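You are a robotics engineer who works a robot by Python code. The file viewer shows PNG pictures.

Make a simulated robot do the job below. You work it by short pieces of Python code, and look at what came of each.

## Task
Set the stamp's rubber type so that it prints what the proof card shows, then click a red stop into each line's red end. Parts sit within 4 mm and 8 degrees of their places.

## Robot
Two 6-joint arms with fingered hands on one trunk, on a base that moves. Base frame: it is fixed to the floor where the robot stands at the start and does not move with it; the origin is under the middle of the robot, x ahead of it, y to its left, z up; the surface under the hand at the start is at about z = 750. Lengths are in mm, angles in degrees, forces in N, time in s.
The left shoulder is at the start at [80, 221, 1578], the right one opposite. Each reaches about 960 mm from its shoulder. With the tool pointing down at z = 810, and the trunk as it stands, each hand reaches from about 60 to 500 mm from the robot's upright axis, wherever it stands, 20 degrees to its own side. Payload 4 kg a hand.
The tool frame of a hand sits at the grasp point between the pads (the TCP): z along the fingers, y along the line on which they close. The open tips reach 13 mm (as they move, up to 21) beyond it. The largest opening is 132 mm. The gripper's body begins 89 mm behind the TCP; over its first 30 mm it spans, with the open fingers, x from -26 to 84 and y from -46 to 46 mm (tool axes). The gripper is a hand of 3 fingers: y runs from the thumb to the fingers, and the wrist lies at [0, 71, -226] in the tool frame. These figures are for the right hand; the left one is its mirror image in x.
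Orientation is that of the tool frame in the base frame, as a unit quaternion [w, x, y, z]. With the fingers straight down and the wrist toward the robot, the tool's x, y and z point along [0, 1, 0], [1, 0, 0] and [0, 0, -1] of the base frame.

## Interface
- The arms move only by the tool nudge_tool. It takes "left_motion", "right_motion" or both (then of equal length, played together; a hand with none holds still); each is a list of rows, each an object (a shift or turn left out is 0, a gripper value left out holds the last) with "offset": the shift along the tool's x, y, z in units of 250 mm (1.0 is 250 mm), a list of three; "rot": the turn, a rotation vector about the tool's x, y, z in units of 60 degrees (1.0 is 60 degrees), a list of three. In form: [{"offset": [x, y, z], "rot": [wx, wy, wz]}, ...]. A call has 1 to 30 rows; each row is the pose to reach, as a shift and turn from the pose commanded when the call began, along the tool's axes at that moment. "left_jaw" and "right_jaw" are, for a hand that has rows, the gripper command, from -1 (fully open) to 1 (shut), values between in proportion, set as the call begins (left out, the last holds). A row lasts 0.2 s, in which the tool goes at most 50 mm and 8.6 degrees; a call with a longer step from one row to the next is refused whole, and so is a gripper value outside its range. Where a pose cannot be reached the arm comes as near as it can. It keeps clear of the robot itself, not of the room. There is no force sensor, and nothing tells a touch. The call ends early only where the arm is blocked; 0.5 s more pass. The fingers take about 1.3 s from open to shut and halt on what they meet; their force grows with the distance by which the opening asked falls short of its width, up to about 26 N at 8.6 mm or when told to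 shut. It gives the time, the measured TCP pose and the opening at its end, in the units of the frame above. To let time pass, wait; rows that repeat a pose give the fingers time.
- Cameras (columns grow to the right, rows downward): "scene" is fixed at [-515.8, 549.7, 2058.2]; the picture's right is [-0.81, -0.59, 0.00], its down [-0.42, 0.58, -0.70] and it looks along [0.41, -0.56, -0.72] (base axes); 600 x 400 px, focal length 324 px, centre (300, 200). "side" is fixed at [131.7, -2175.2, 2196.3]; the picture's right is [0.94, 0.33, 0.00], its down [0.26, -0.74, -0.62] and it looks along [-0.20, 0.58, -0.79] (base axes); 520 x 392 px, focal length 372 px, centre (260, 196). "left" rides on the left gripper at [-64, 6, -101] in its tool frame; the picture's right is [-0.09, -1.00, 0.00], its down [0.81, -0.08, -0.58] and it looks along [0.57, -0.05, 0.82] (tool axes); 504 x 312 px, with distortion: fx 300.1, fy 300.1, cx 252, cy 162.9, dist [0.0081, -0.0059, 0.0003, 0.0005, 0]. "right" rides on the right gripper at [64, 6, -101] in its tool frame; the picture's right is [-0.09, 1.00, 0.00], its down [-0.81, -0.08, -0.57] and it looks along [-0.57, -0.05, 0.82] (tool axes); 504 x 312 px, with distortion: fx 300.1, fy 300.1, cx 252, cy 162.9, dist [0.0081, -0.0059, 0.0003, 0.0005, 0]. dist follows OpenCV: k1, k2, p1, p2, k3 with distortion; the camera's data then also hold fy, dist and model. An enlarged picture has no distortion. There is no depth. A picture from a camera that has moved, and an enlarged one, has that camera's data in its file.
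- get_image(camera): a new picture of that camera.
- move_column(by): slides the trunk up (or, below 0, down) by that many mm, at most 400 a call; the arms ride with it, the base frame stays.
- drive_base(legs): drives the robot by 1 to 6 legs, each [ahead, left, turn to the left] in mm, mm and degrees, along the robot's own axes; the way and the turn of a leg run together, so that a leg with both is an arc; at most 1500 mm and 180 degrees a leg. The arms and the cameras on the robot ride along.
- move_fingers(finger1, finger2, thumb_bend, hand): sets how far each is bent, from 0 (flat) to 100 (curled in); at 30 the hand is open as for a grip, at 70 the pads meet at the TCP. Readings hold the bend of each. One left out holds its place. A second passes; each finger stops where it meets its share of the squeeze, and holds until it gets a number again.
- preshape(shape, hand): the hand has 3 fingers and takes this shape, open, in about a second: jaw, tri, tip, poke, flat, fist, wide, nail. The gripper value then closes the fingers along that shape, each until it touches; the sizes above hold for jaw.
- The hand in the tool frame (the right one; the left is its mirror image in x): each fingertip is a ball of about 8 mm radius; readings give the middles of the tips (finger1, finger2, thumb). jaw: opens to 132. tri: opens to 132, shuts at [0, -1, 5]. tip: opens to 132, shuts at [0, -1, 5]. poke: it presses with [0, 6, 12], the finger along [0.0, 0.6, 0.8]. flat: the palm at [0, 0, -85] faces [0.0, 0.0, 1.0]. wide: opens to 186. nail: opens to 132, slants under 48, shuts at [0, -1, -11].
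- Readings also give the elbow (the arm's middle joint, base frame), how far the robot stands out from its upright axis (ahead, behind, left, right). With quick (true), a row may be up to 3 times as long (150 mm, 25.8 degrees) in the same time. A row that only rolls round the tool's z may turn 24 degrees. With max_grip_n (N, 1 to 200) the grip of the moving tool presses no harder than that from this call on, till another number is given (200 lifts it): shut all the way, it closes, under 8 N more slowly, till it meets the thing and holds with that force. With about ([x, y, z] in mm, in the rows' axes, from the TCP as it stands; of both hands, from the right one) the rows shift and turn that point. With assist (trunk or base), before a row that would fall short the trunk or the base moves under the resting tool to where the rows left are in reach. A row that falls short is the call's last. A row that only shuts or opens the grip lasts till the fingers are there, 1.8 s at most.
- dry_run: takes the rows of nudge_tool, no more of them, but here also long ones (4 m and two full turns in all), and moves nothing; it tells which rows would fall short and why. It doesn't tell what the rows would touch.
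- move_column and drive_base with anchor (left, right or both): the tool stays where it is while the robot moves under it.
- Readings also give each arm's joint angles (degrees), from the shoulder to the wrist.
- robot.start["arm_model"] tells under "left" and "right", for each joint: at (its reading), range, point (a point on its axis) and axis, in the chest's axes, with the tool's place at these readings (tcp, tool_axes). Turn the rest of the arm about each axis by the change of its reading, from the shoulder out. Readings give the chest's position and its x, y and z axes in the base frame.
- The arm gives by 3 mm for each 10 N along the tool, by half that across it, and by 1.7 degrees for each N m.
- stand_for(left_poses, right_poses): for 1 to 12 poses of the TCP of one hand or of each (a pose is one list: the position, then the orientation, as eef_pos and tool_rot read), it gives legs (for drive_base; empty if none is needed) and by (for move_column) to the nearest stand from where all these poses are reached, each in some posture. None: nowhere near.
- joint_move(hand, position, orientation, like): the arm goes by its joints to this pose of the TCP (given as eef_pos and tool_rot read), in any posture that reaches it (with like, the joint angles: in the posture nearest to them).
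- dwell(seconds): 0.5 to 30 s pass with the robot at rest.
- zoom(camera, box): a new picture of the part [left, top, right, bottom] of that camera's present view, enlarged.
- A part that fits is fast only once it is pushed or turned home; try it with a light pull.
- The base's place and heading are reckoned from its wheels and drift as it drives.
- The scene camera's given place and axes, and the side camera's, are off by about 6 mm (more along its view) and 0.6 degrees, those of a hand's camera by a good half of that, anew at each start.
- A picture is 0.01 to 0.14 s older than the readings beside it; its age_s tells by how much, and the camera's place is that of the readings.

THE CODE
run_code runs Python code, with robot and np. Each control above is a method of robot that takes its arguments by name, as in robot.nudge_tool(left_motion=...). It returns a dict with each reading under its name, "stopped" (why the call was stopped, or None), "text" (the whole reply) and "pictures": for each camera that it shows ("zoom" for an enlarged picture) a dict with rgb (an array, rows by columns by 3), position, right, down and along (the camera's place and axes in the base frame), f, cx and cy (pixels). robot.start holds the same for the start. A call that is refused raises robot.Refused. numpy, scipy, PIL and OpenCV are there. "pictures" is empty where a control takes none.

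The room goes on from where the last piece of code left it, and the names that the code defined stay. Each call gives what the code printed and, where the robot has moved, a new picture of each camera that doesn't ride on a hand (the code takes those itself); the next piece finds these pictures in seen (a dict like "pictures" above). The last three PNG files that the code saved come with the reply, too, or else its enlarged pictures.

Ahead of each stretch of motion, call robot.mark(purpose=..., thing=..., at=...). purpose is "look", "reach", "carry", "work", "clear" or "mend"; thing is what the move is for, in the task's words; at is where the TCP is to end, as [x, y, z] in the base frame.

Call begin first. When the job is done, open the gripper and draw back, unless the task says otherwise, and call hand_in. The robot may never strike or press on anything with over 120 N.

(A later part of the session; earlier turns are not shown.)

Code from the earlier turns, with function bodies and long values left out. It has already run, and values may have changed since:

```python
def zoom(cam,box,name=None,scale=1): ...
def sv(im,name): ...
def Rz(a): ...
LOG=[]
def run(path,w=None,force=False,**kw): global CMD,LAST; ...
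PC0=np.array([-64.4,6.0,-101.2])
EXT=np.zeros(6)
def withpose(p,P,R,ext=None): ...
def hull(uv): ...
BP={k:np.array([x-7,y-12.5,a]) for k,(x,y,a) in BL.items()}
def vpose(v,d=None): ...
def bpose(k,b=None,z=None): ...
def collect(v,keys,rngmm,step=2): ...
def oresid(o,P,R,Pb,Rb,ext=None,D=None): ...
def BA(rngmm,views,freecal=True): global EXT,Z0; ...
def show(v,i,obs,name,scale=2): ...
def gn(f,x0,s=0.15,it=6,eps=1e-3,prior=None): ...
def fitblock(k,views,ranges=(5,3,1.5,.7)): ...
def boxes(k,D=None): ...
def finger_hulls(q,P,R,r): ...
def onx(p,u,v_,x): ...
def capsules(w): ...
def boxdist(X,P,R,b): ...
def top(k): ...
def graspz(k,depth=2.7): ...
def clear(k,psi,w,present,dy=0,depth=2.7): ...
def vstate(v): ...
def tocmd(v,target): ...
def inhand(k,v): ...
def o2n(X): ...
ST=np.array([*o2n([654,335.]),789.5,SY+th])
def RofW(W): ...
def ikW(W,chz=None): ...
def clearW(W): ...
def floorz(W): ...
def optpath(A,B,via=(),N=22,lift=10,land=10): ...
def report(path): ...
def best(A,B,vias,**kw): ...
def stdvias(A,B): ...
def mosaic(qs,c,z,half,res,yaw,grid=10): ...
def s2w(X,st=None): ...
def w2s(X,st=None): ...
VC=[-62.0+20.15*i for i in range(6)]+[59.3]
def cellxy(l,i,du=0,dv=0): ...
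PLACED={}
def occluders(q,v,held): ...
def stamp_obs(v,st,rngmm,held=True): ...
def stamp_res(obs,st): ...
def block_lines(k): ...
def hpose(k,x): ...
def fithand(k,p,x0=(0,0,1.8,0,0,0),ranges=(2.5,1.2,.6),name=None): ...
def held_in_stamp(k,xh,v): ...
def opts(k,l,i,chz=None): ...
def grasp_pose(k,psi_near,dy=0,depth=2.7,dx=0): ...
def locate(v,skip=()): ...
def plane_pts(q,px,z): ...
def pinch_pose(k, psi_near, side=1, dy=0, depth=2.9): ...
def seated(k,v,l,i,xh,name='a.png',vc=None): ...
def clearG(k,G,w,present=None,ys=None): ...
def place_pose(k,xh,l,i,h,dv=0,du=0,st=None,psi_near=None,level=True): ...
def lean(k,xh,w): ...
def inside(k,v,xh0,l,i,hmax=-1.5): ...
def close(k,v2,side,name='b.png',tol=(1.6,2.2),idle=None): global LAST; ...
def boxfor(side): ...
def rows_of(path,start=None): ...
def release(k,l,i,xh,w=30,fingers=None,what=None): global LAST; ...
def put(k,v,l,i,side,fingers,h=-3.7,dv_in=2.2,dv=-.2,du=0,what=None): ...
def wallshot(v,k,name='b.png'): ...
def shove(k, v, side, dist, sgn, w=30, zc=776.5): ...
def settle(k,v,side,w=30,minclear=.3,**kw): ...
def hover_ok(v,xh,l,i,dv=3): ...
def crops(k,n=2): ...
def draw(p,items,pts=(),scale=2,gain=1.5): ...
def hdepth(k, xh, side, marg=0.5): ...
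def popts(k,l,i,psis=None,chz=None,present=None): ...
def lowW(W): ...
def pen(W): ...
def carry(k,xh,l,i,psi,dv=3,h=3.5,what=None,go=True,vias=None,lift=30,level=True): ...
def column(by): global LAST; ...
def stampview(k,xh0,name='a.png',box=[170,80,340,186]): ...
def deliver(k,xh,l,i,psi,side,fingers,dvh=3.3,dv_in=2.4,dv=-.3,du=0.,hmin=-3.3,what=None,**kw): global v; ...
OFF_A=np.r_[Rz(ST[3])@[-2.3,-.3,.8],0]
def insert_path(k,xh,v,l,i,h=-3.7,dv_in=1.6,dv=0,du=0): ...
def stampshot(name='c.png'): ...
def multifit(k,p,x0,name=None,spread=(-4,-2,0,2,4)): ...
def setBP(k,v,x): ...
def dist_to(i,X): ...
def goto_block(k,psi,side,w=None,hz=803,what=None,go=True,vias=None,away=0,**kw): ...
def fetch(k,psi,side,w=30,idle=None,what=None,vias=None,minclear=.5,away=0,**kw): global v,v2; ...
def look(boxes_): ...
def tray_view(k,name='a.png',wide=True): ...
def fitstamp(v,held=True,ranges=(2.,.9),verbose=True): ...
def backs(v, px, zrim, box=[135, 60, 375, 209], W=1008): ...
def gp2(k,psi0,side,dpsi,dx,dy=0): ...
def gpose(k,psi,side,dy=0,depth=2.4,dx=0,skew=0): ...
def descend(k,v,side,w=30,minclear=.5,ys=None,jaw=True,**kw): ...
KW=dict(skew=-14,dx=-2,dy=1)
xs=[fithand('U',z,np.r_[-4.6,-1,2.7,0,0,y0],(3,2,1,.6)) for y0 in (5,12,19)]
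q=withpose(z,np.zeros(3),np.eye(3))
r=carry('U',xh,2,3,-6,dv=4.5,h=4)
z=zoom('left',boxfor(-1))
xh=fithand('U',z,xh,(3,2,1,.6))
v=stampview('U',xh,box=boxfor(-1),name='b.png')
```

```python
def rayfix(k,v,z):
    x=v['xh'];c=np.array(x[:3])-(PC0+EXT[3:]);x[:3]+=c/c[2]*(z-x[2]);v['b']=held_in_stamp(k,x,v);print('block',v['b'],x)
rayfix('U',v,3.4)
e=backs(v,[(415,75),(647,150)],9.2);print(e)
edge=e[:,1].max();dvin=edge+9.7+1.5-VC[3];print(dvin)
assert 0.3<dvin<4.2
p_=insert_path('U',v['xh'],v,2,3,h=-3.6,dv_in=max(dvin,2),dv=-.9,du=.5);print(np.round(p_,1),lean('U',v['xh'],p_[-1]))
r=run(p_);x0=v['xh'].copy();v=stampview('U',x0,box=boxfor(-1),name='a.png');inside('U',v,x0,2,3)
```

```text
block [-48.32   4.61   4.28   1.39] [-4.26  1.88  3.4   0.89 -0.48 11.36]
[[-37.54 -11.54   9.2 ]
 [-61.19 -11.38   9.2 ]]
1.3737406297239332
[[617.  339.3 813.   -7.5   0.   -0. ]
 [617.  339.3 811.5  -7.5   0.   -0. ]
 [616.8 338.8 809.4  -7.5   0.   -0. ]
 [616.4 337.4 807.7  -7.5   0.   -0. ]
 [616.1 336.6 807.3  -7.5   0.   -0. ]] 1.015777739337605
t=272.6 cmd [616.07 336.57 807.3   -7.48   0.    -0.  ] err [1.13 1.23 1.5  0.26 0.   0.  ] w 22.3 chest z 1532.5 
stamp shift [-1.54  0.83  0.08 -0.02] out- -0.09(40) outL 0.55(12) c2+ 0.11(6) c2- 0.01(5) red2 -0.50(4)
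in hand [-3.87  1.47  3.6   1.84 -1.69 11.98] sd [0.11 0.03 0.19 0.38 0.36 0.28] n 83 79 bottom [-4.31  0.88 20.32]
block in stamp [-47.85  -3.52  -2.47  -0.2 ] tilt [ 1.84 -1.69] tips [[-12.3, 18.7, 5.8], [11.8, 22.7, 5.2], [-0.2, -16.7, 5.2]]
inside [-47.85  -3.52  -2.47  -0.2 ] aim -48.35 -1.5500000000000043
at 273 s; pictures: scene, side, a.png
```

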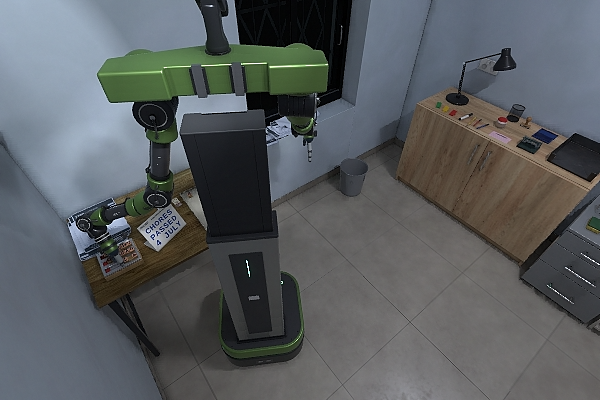

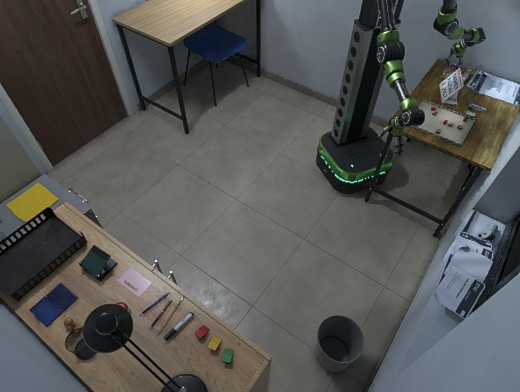

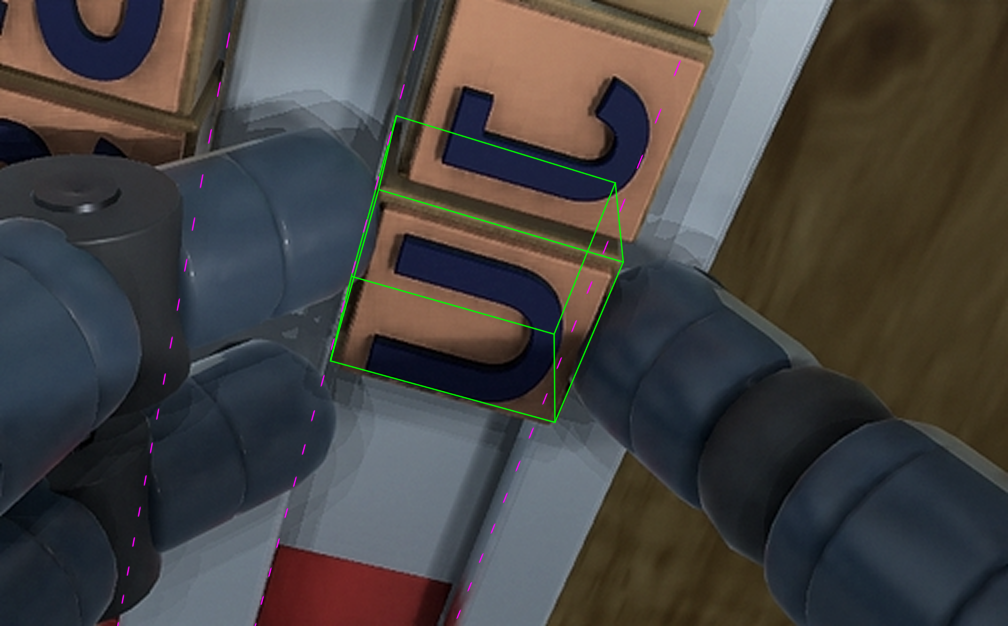

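```python
release('U',2,3,v['xh'],fingers=dict(thumb_bend=61))
for sk in (0,-5):
  for dx in (0,-1.5):
    G=gpose('L',-166+sk,-1,skew=sk,dx=dx);print(sk,dx,[clearG('L',G,30,ys=[None,y,None])[1] for y in (8,10,12,15)])
print(clearG('L',gpose('L',-204,1),30))
```

```text
[[-12.3, 18.7, 5.8], [11.8, 22.7, 5.2], [0.2, -25.3, 4.5]] [63.0, 61.0, 61.0]
in hand [-5.96 -0.72  7.41  3.09 -1.6  10.08] sd [0.12 0.04 0.24 0.36 0.38 0.33] n 68 53 bottom [-6.35 -1.66 24.12]
seated U [-49.73  -6.72  -6.82   1.7 ] tilt [ 3.09 -1.6 ] | on the floor: [-49.81  -6.47  -7.3    1.7 ] aim -48.35 -1.5500000000000043
0 0 [(2.9, 'wall', 1.9), (1.9, 'wall', 2.6), (1.0, 'wall', 3.2), (-0.3, 'wall', 4.2)]
0 -1.5 [(4.1, 'wall', 0.5), (3.1, 'wall', 1.2), (2.2, 'wall', 1.8), (0.8, 'wall', 2.8)]
-5 0 [(2.8, 'wall', 1.7), (2.0, 'wall', 2.1), (1.2, 'wall', 2.6), (0.0, 'wall', 3.3)]
-5 -1.5 [(4.0, 'wall', 0.2), (3.2, 'wall', 0.7), (2.4, 'wall', 1.2), (1.2, 'wall', 1.9)]
[(43.0, 'wall', 7.3), (18.9, 'wall', 3.7), (25.7, 'wall', 4.4)]
at 274 s; pictures: scene, side, a.png
```

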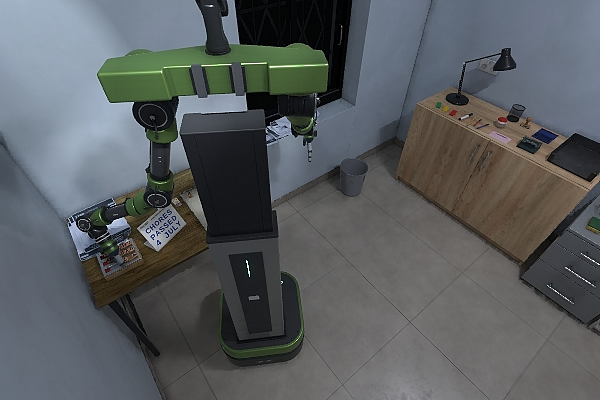

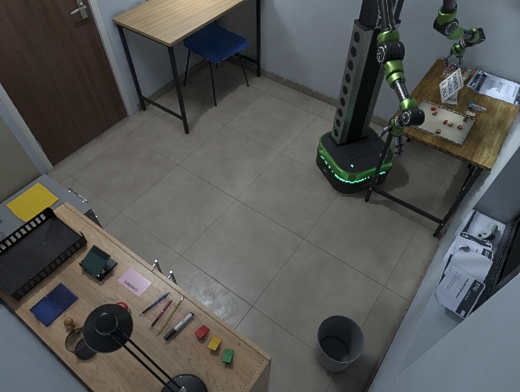

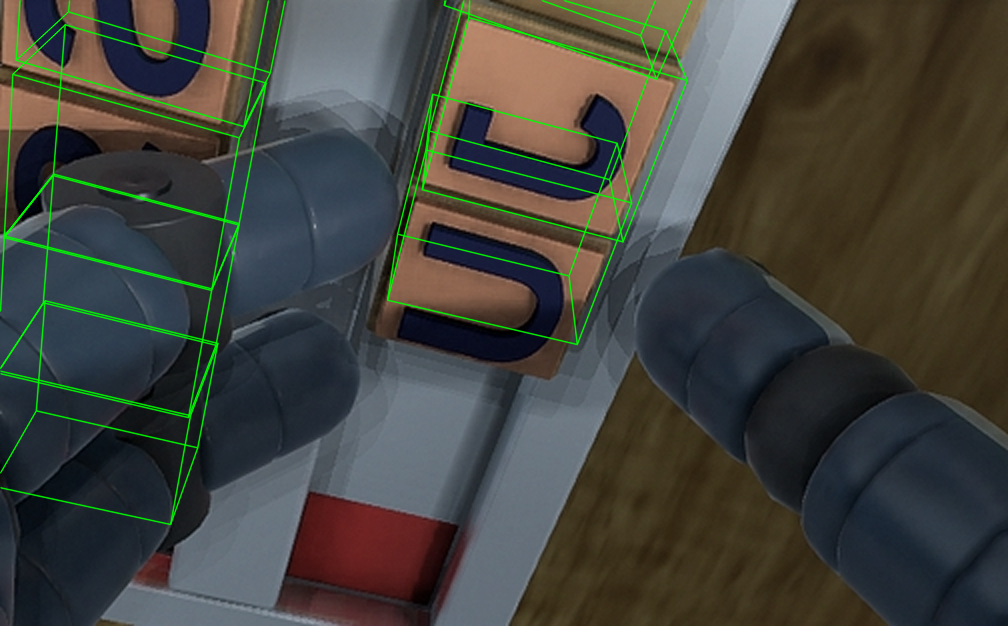

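```python
PLACED['U']=np.array([-49,-2.5,-7.3,0]);PLACED['J']=np.array([-49,-22.2,-7.3,0]);PLACED['_']=np.array([-49,-42.4,-7.3,0]);PLACED['4']=np.array([-49,-62,-7.3,0])
goto_block('L',-204,1,away=0.8)
v=tray_view('L');print(v['ok'],v['n'],BP['L'])
G=gpose('L',-204,1);print(G,clearG('L',G,30),clearG('L',G,30,ys=[30,None,None]))
stampshot()
```

```text
costs [np.float64(7.8), np.float64(8.0)]
n=30 q1 -20..90 q5 40 q6 -111.0..-50 q7 119 slack 72 step 11 card 22 wall 86 zmax 944 tilt 1 low 29
t=280.6 cmd [ 565.67 -306.98  803.   -204.14    0.      0.  ] err [ 1.73 -0.82  0.7  -0.1  -0.03 -0.16] w 29.4 chest z 1533.0 
L 66 [-0.3 -2.   0.2]; located [ 0.01 -0.01 -0.01  0.15  0.34  0.71] sd [0.09 0.16 0.3 ] n 59 58 ['L']
L edges 68 moved [-0.25 -1.98  0.3 ] at [ 563.29 -314.7   174.86]
True 67 [ 563.3  -314.69  174.83]
[ 565.4  -308.95  776.91 -203.87    0.      0.  ] [(40.9, 'wall', 7.3), (16.8, 'wall', 3.7), (23.9, 'wall', 4.4)] [(41.7, 'wall', 12.3), (16.8, 'wall', 3.7), (23.9, 'wall', 4.4)]
at 281 s; pictures: scene, side, a.png, c.png
```

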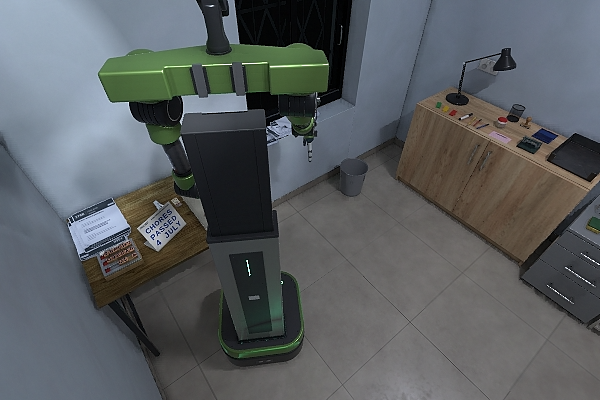

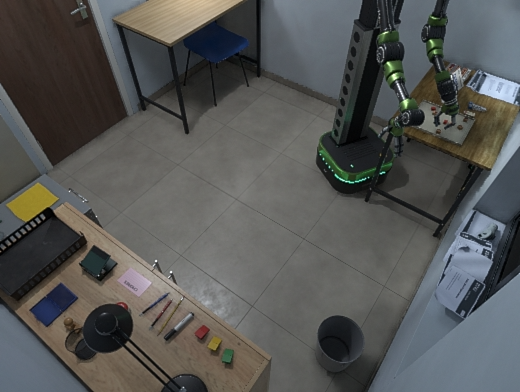

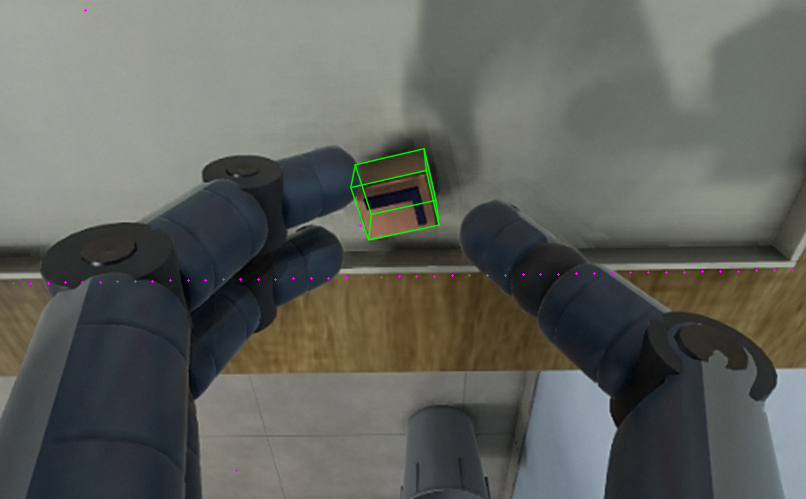

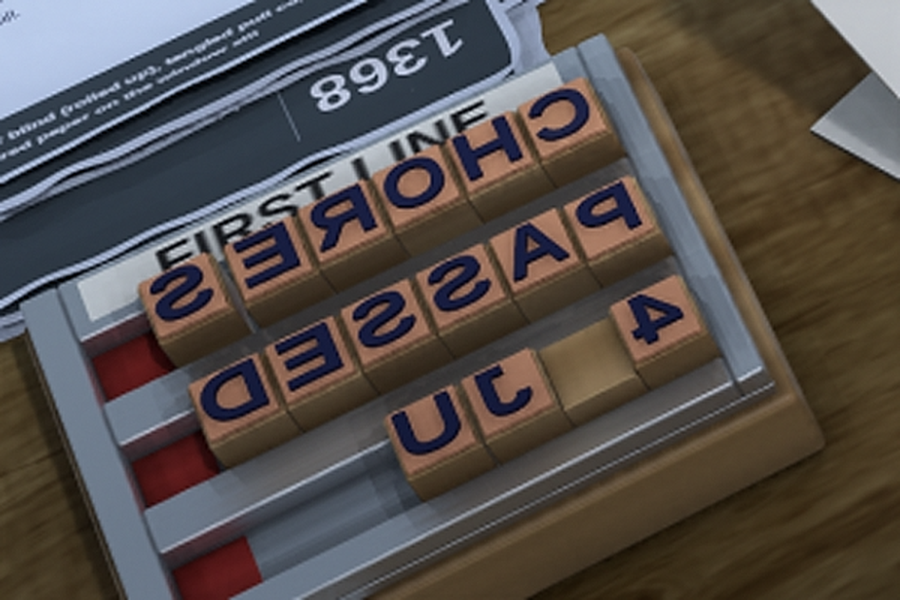

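```python
v2=descend('L',v,1,w=30,minclear=1)
e=LOG[-1][1]-LOG[-1][0];assert e[2]<2.4,e
xh=close('L',v2,1,name='a.png',idle=56.8);print(xh)
assert np.abs(xh[3:5]).max()<4.5 and abs(xh[5]+19.5)<4
OFF=OFF_A+np.r_[Rz(ST[3])[:2,0]*-.3,0,0]
r=carry('L',xh,2,4,-38,dv=3,h=4)
v=stampview('L',xh,box=boxfor(1),name='b.png');print('h',hdepth('L',v['xh'],1),hover_ok(v,xh,2,4,3),v['st'])
```

```text
clearance [(40.9, 'wall', 7.3), (16.8, 'wall', 3.7), (23.9, 'wall', 4.4)]
t=282.2 cmd [ 563.81 -308.49  776.37 -203.77    0.      0.  ] err [-1.01 -0.41  0.83  0.2  -0.13 -0.22] w 30.6 chest z 1533.0 
in hand [  5.39  -0.59   2.07  -0.68   0.08 -18.08] sd [0.1  0.03 0.16 0.4  0.19 0.29] n 111 83 bottom [ 5.45 -0.4  18.81]
before closing [  5.48  -0.6    2.2   -0.68   0.08 -18.08] want [ 6.1 -0.4  2.4]
[[-12.3, 30.8, 5.4], [11.7, 19.1, 6.1], [-0.2, -16.9, 5.6]] [56.0, 63.0, 67.0]
in hand [  5.32   0.98   1.84   0.62  -0.04 -19.79] sd [0.1  0.03 0.16 0.35 0.18 0.26] n 109 95 bottom [ 5.28  0.81 18.58]
[  5.47   0.98   2.06   0.62  -0.04 -19.79]
costs [np.float64(6.3), np.float64(6.7)]
n=26 q1 -20..89 q5 40 q6 -100.1..-49 q7 116 slack 90 step 9 card 22 wall 108 zmax 948 tilt 3 low 19
t=289.3 cmd [619.99 352.9  814.2  -38.87   0.    -0.  ] err [-0.39 -0.9  -0.7  -0.05  0.    0.  ] w 34.2 chest z 1532.1 
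stamp shift [-1.71  0.51  0.05 -0.01] out- -0.15(25) c1- 0.02(4) c2+ 0.10(6) c2- 0.05(6) outL -0.00(21)
in hand [  5.31   0.99   1.75   2.12  -2.83 -20.08] sd [0.12 0.03 0.2  0.37 0.21 0.3 ] n 87 65 bottom [ 4.39  0.53 18.46]
block in stamp [-49.25  18.8    4.73   0.22] tilt [ 2.12 -2.83] tips [[-12.3, 30.8, 5.4], [11.7, 19.1, 6.1], [-0.2, -16.9, 5.6]]
hover ok
h -4.0941534970419635 True [663.76 320.87 790.65 -19.1 ]
at 289 s; pictures: scene, side, a.png, b.png
```

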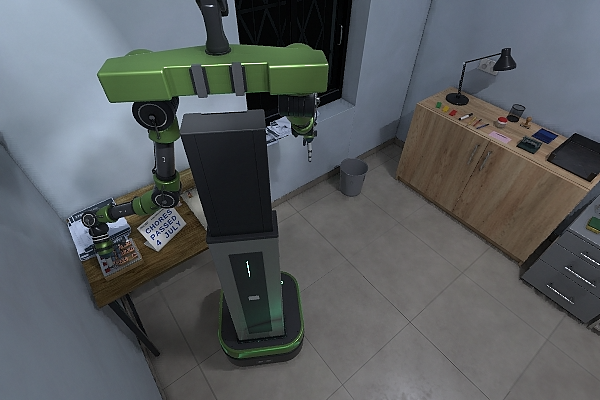

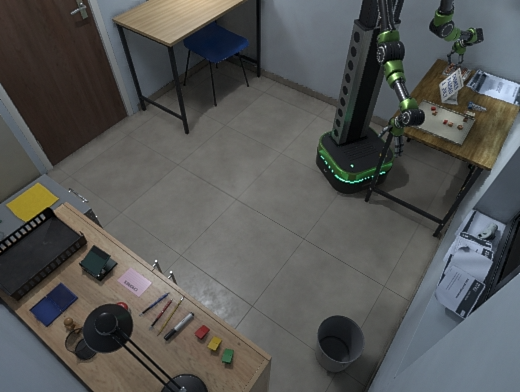

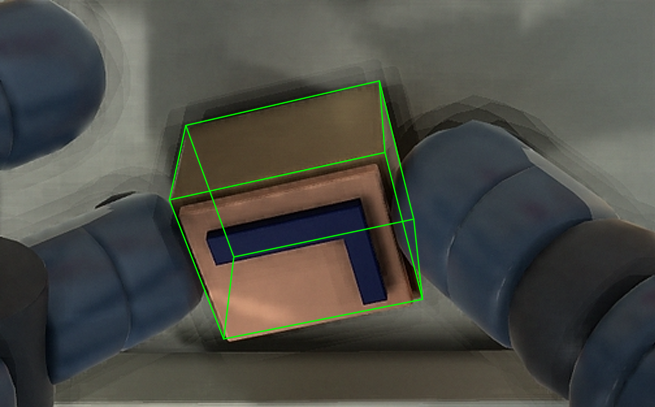

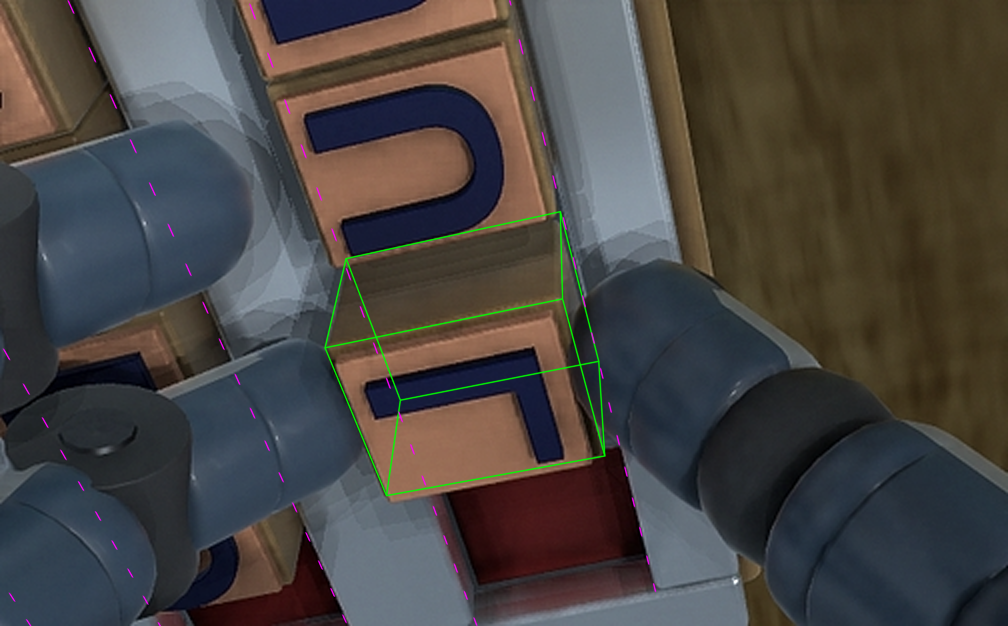

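```python
r=robot.move_fingers(finger1=58,hand='left');LAST=r;print(r['left_fingertips'],r['left_bend'])
v=stampview('L',xh,box=boxfor(1),name='b.png');v['xh']=xh.copy();v['b']=held_in_stamp('L',xh,v);print(v['b'])
```

```text
[[-12.4, 30.4, 4.2], [11.7, 19.1, 6.1], [-0.2, -16.9, 5.6]] [57.0, 63.0, 67.0]
stamp shift [-1.77  0.52  0.05 -0.01] out- -0.15(25) c1- 0.05(4) c2+ 0.10(6) c2- 0.00(8) outL -0.00(21)
in hand [  5.48   0.9    1.84   2.59  -2.37 -20.77] sd [0.12 0.03 0.2  0.34 0.21 0.29] n 88 82 bottom [ 4.67  0.28 18.55]
block in stamp [-49.2   18.86   4.63   0.9 ] tilt [ 2.59 -2.37] tips [[-12.4, 30.4, 4.2], [11.7, 19.1, 6.1], [-0.2, -16.9, 5.6]]
[-48.49  19.25   4.6   -0.05]
at 290 s; pictures: scene, side, b.png
```

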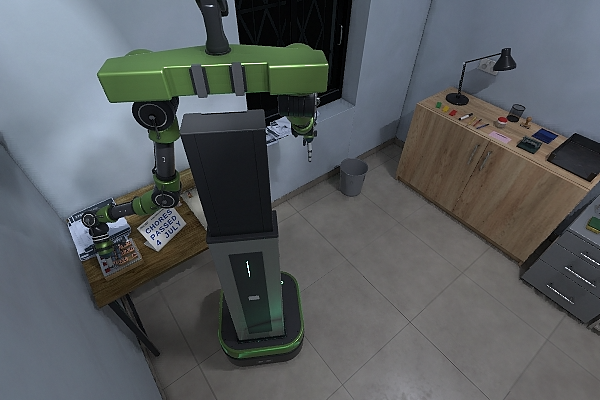

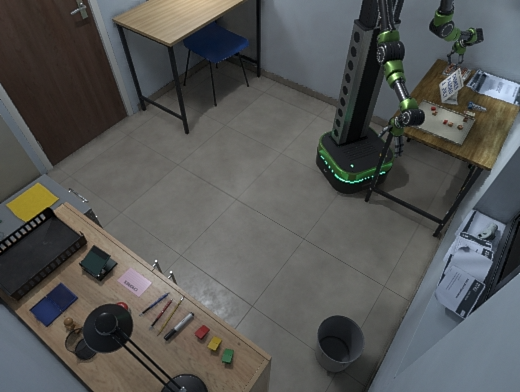

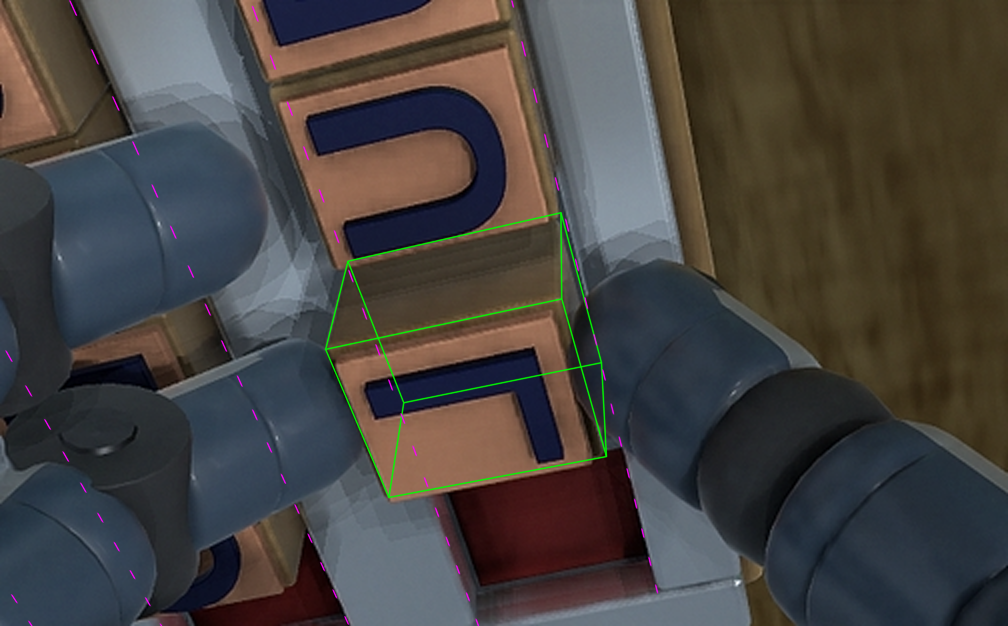

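```python
p_=insert_path('L',xh,v,2,4,h=-3.0,dv_in=.6,dv=-1.1,du=-.1);print(np.round(p_,1),lean('L',xh,p_[-1]))
r=run(p_);v=stampview('L',xh,box=boxfor(1),name='a.png');ok=inside('L',v,xh,2,4)
if ok: release('L',2,4,v['xh'],fingers=dict(thumb_bend=61))
```

```text
[[620.  352.8 812.  -38.8   0.   -0. ]
 [620.  352.8 810.2 -38.8   0.   -0. ]
 [619.9 352.5 808.1 -38.8   0.   -0. ]
 [619.6 351.7 807.  -38.8   0.   -0. ]
 [619.5 351.2 806.6 -38.8   0.   -0. ]] 0.6215085343058052
t=291.8 cmd [619.46 351.23 806.6  -38.82   0.    -0.  ] err [ 0.44  0.17  2.   -0.1   0.    0.  ] w 32.5 chest z 1532.1 
stamp shift [-1.4   0.21  0.06 -0.01] out- -0.15(22) c2+ 0.19(6) c2- -0.00(7) red2 -0.82(5) outL 0.12(21) c1- 0.19(3)
in hand [  5.89   0.97   2.39   0.56  -1.93 -19.62] sd [0.13 0.03 0.19 0.33 0.33 0.28] n 86 75 bottom [ 5.31  0.91 19.12]
block in stamp [-49.08  18.69  -1.54  -0.22] tilt [ 0.56 -1.93] tips [[-12.4, 30.4, 4.2], [11.7, 19.1, 6.1], [-0.2, -16.9, 5.6]]
inside [-49.08  18.69  -1.54  -0.22] aim -48.35 18.599999999999994
[[-12.4, 30.4, 4.2], [11.5, 19.9, 6.7], [-0.1, -24.9, 5.0]] [57.0, 62.0, 61.0]
in hand [  6.32  -0.05   6.24  -3.87  -0.9  -17.83] sd [0.15 0.04 0.22 0.46 0.4  0.36] n 84 61 bottom [ 6.24  1.1  22.94]
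seated L [-48.13  19.69  -6.1   -1.91] tilt [-3.87 -0.9 ] | on the floor: [-47.93  20.45  -7.3   -1.91] aim -48.35 18.599999999999994
at 293 s; pictures: scene, side, a.png
```

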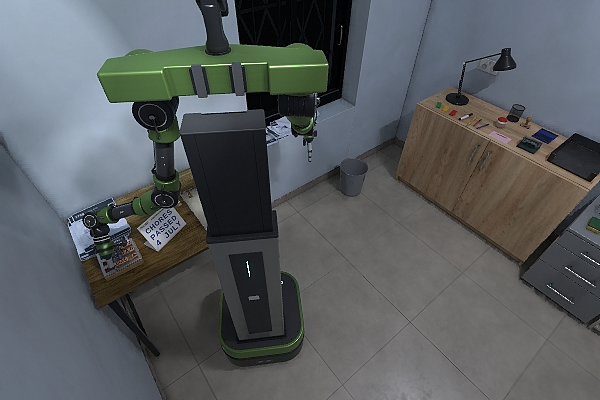

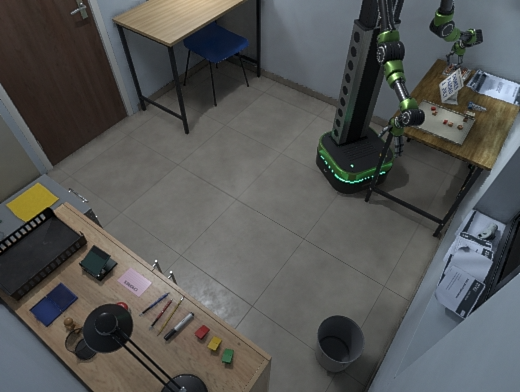

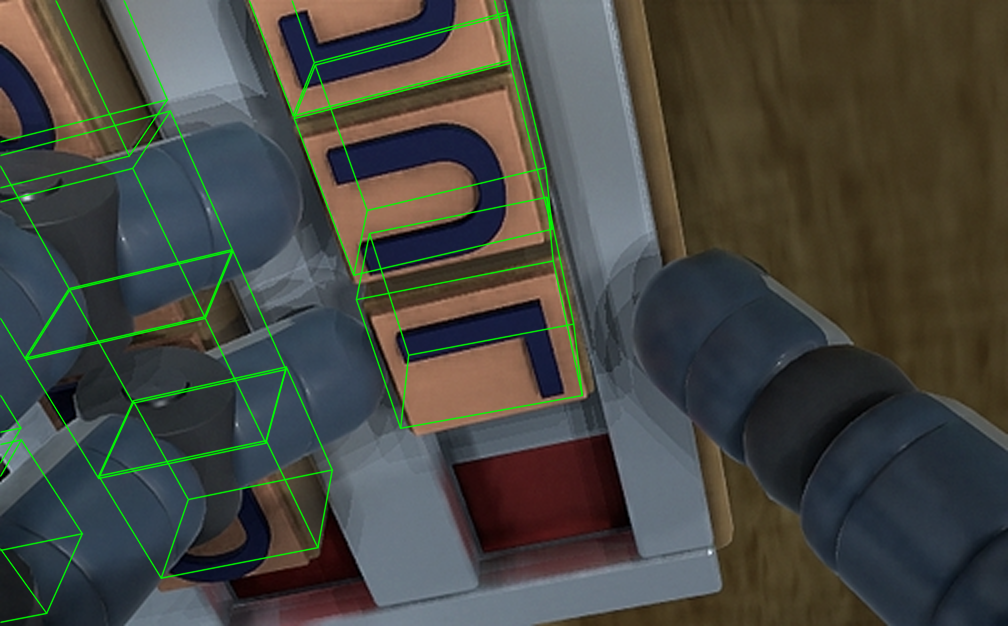

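```python
print(clearG('Y',gpose('Y',101,1),30))
goto_block('Y',101,1,away=0.8)
v=tray_view('Y');print(v['ok'],v['n'],BP['Y'])
G=gpose('Y',101,1);print(G,clearG('Y',G,30),clearG('Y',G,30,ys=[30,None,None]))
stampshot()
```

```text
[(28.4, 'B', 7.3), (21.4, '7', 3.7), (20.8, 'wall', 4.4)]
costs [np.float64(10.8), np.float64(12.8)]
n=25 q1 13..88 q5 39 q6 -111.6..-48 q7 121 slack 86 step 15 card 23 wall 109 zmax 932 tilt 25 low 41
t=298.6 cmd [ 688.9  -235.34  803.    100.98    0.      0.  ] err [-0.7  -0.26 -0.5   0.04 -0.01  0.11] w 40.6 chest z 1533.4 
Y 94 [-0.6 -1.7  0.3]; 7 33 [ 1.   0.4 -0.2]; located [-0.02 -0.03  0.03 -0.    0.01  0.03] sd [0.08 0.06 0.1 ] n 128 117 ['7', 'B', 'Y']
Y edges 94 moved [-0.56 -1.73  0.35] at [ 682.43 -238.62  120.04]
True 94 [ 682.43 -238.62  120.03]
[ 688.33 -237.03  776.91  101.33    0.      0.  ] [(30.0, 'B', 7.3), (19.2, '7', 3.7), (20.7, 'wall', 4.4)] [(24.1, 'B', 12.3), (19.2, '7', 3.7), (20.7, 'wall', 4.4)]
at 299 s; pictures: scene, side, a.png, c.png
```

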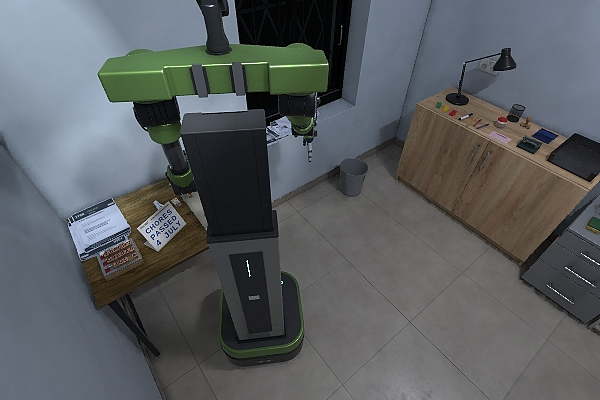

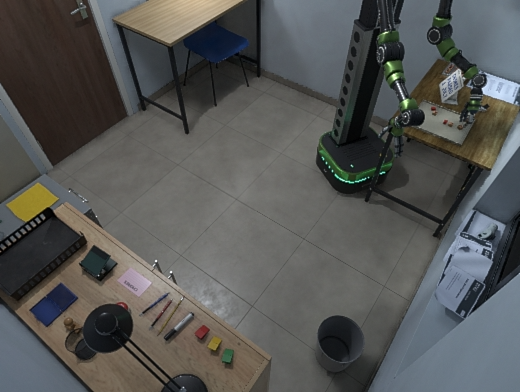

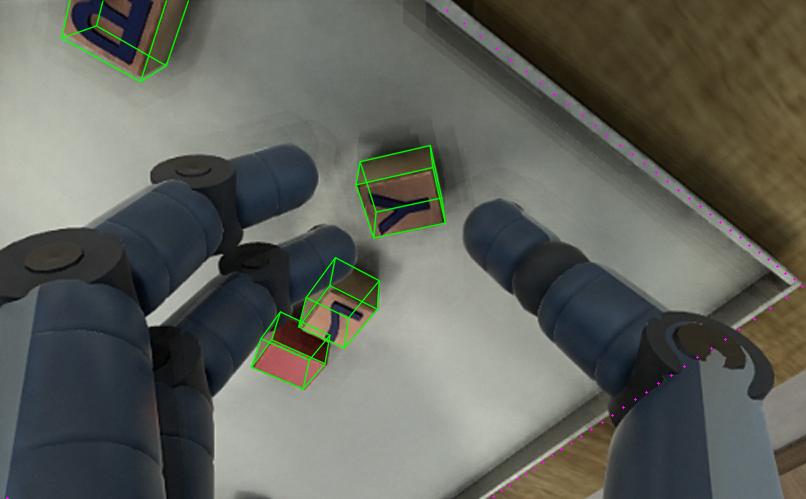

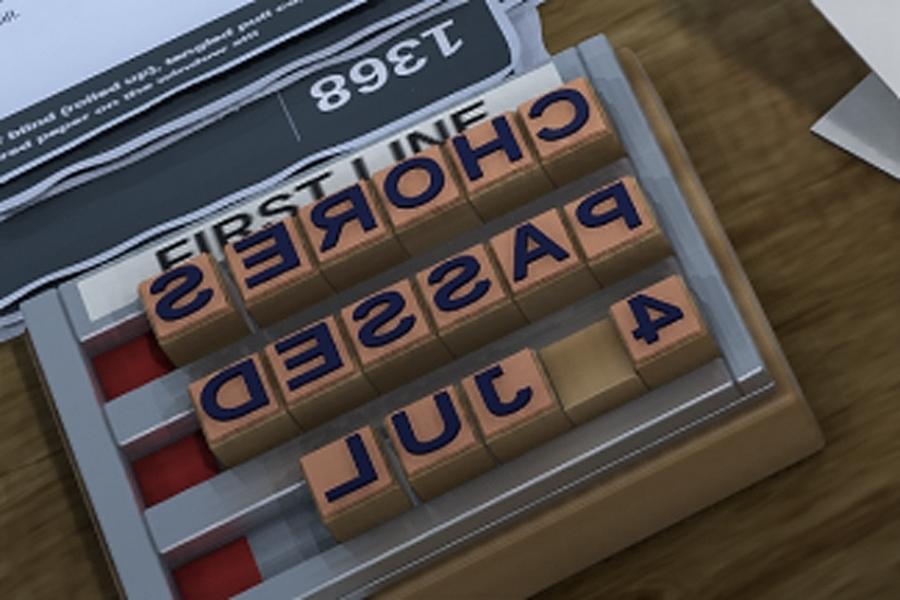

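```python
v2=descend('Y',v,1,w=30,minclear=1,jaw=False,dy=1.2)
e=LOG[-1][1]-LOG[-1][0];assert e[2]<2.4,e
xh=close('Y',v2,1,name='a.png',tol=(1.6,1.9));print(xh)
assert np.abs(xh[3:5]).max()<4.5 and abs(xh[5]+19.5)<4
OFF=OFF_A+np.r_[Rz(ST[3])[:2,0]*-.1+Rz(ST[3])[:2,1]*1.5,0,0]
r=carry('Y',xh,2,5,-38,dv=4.5,h=4)
v=stampview('Y',xh,box=boxfor(1),name='b.png');print('h',hdepth('Y',v['xh'],1),hover_ok(v,xh,2,5,4.5),v['st'],held_in_stamp('Y',xh,v))
```

```text
clearance [(29.1, 'B', 8.0), (19.2, '7', 4.9), (21.3, 'wall', 3.3)]
t=300.0 cmd [ 688.37 -234.81  776.97  101.29    0.      0.  ] err [ 0.03 -1.69  0.33  0.07 -0.23 -0.02] w 40.6 chest z 1533.4 
in hand [  5.81  -1.5    2.    -0.81  -0.71 -18.61] sd [0.09 0.03 0.14 0.35 0.18 0.29] n 115 94 bottom [ 5.65 -1.23 18.74]
before closing [  5.92  -1.51   2.16  -0.81  -0.71 -18.61] want [ 6.1 -1.6  2.4]
[[-12.4, 30.4, 4.2], [11.4, 14.9, 4.8], [0.4, -21.2, 5.7]] [57.0, 66.0, 64.0]
in hand [  5.49  -3.47   1.8   -1.72  -0.24 -20.2 ] sd [0.09 0.03 0.14 0.34 0.19 0.28] n 108 98 bottom [ 5.51 -2.97 18.54]
[  5.63  -3.49   2.02  -1.72  -0.24 -20.2 ]
costs [np.float64(9.5), np.float64(11.0)]
n=31 q1 13..89 q5 41 q6 -111.9..-47 q7 118 slack 75 step 15 card 21 wall 89 zmax 848 tilt 17 low -0
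t=307.5 cmd [630.91 371.86 820.07 -39.28   1.55  -0.06] err [-0.81 -0.26  0.83  0.1  -0.02 -0.23] w 36.4 chest z 1533.1 
t=308.2 cmd [630.91 371.86 814.07 -39.28   1.55  -0.06] err [-0.41  0.04  0.13  0.1   0.03 -0.07] w 36.4 chest z 1533.1 
stamp shift [-1.55  0.83  0.02 -0.  ] out- -0.04(27) outL 0.05(25) c2- -0.49(1)
in hand [  5.83  -2.92   2.3   -0.87  -0.25 -20.12] sd [0.1  0.03 0.15 0.3  0.17 0.26] n 111 97 bottom [ 5.81 -2.65 19.04]
block in stamp [-48.87  43.1    5.07   0.01] tilt [-0.87 -0.25] tips [[-12.4, 30.4, 4.2], [11.8, 14.5, 6.6], [0.3, -20.3, 4.8]]
hover ok
h -3.5945921218051957 True [664.01 321.13 790.63 -19.09] [-49.19  43.25   5.09   0.08]
at 308 s; pictures: scene, side, a.png, b.png
```

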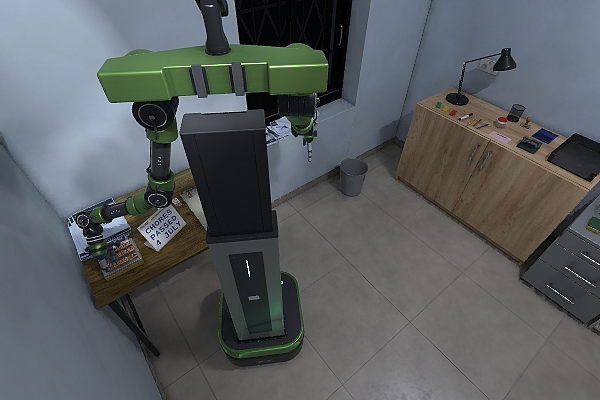

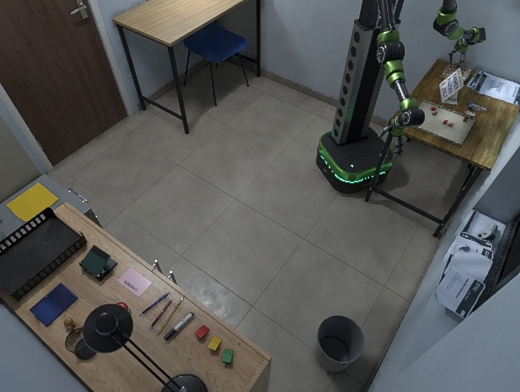

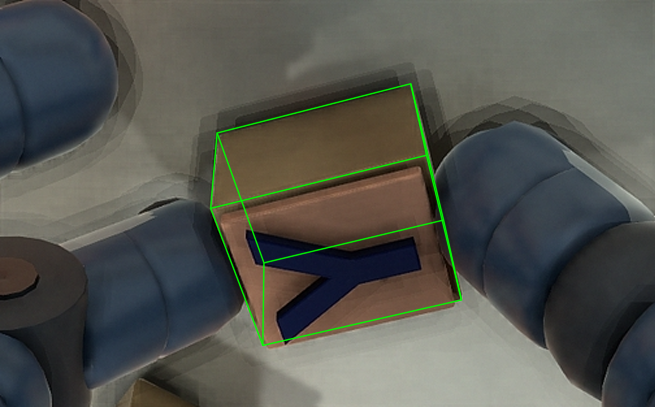

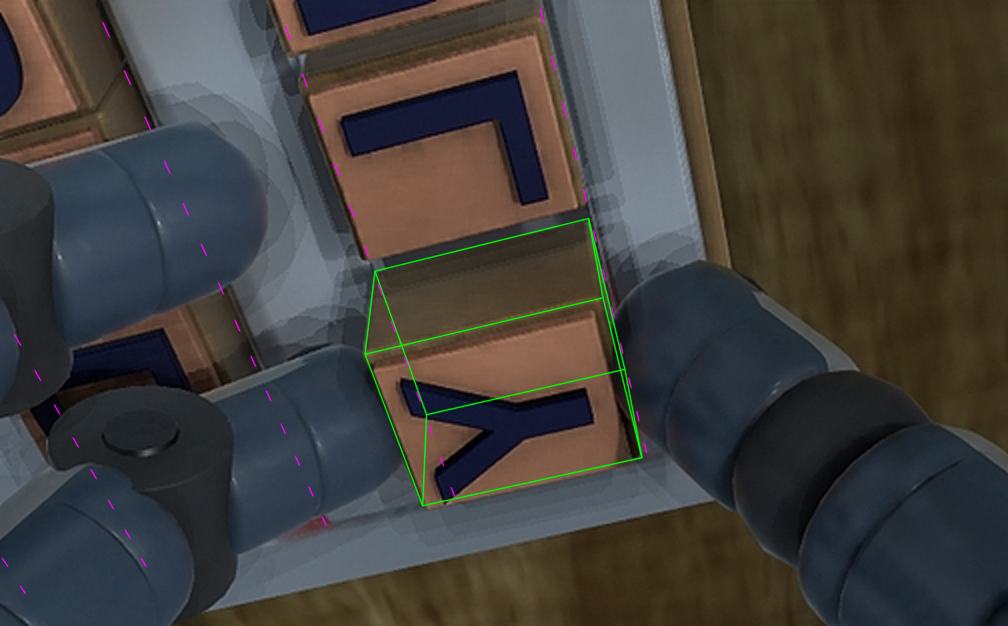

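```python
r=robot.move_fingers(finger1=60.7,hand='left');LAST=r;print(r['left_fingertips'],r['left_bend'])
v=stampview('Y',v['xh'],box=boxfor(1),name='b.png')
print(backs(v,[(366,260),(582,207)],11.3))
```

```text
[[-12.1, 25.1, 5.6], [11.8, 14.5, 6.6], [0.3, -20.3, 4.8]] [60.0, 66.0, 65.0]
stamp shift [-1.56  0.85  0.02 -0.  ] out- -0.04(27) outL 0.05(24) c2- -0.49(1)
in hand [  5.85  -2.89   2.27  -0.7   -0.31 -20.08] sd [0.09 0.03 0.15 0.3  0.17 0.26] n 111 104 bottom [ 5.79 -2.67 19.01]
block in stamp [-48.92  42.91   5.02  -0.04] tilt [-0.7  -0.31] tips [[-12.1, 25.1, 5.6], [11.8, 14.5, 6.6], [0.3, -20.3, 4.8]]
[[-38.1   28.51  11.3 ]
 [-60.33  28.7   11.3 ]]
at 309 s; pictures: scene, side, b.png
```

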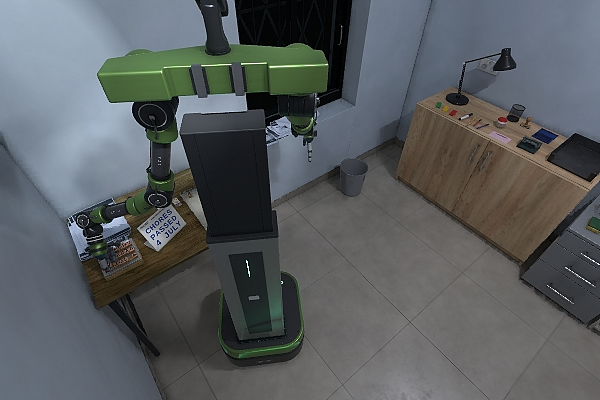

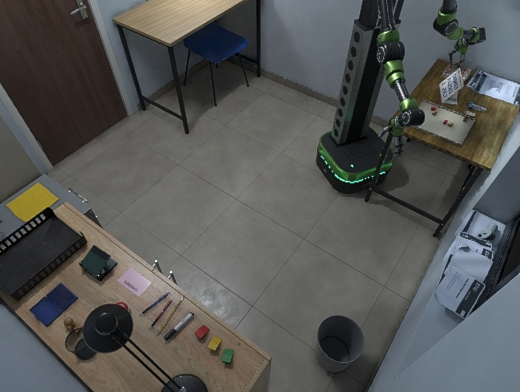

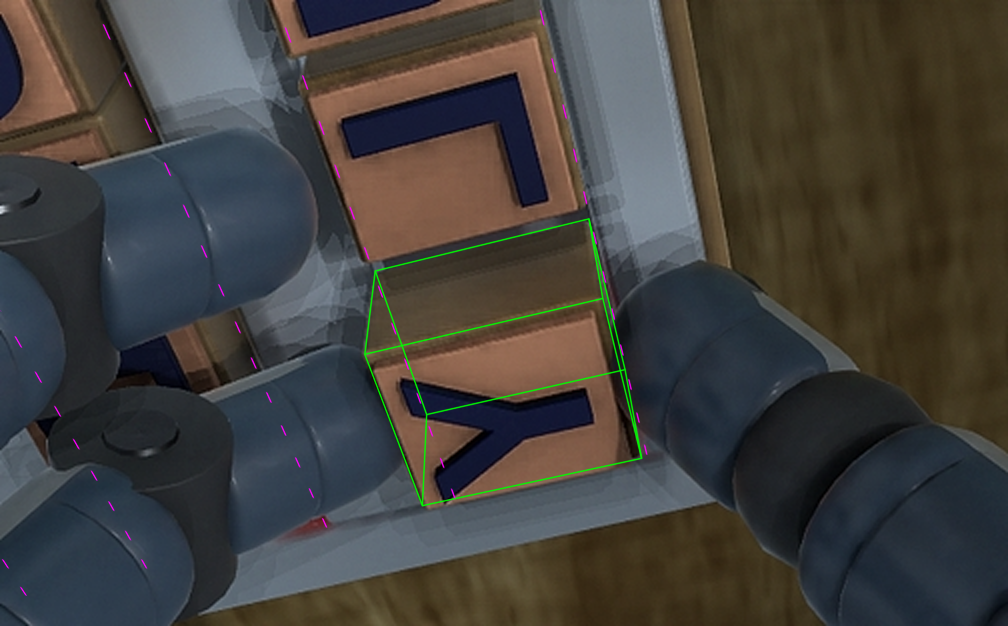

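```python
x0=v['xh'].copy()
T=lambda h_,dv_:tocmd(v,place_pose('Y',x0,2,5,h_,dv=dv_,du=-.25,st=v['st']))
p_=np.array([T(2.7,2.2),T(.6,2),T(-1.8,1.8),T(-3.4,.8),T(-3.7,-.9),T(-3.7,-2.2)]);print(np.round(p_,1),lean('Y',x0,p_[-1]))
r=run(p_);v=stampview('Y',x0,box=boxfor(1),name='a.png');ok=inside('Y',v,x0,2,5)
if ok: release('Y',2,5,v['xh'],fingers=dict(thumb_bend=59.5))
```

```text
[[630.1 370.2 811.8 -39.2  -0.   -0. ]
 [630.1 370.  809.7 -39.2  -0.   -0. ]
 [630.  369.8 807.3 -39.2  -0.   -0. ]
 [629.7 368.9 805.7 -39.2  -0.   -0. ]
 [629.1 367.2 805.4 -39.2  -0.   -0. ]
 [628.7 366.  805.4 -39.2  -0.   -0. ]] 0.7609799810682332
t=310.6 cmd [628.7  366.02 805.42 -39.24  -0.    -0.  ] err [ 0.2  -0.42  0.58 -0.09  0.05 -0.1 ] w 31.7 chest z 1533.1 
stamp shift [-1.3  -0.18  0.01 -0.  ] out- -0.06(25) c1- -0.14(2) c2+ 0.24(4) c2- 0.11(2) outL -0.05(17)
in hand [  5.64  -2.82   1.69  -1.35   0.44 -19.85] sd [0.16 0.03 0.24 0.66 0.53 0.36] n 56 51 bottom [ 5.83 -2.45 18.42]
block in stamp [-47.84  37.84  -3.76  -0.36] tilt [-1.35  0.44] tips [[-12.1, 25.1, 5.6], [11.8, 14.5, 6.6], [0.3, -20.3, 4.8]]
inside [-47.84  37.84  -3.76  -0.36] aim -48.35 38.75
[[-12.1, 25.1, 5.6], [11.8, 14.5, 6.6], [0.2, -29.8, 5.2]] [60.0, 65.0, 58.0]
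in hand [  6.38  -4.11   4.8   -2.56   0.33 -20.03] sd [0.19 0.04 0.27 0.6  0.9  0.4 ] n 50 42 bottom [ 6.6  -3.39 21.53]
seated Y [-48.63  38.42  -6.76  -0.15] tilt [-2.56  0.33] | on the floor: [-48.55  38.77  -7.3   -0.15] aim -48.35 38.75
at 312 s; pictures: scene, side, a.png
```

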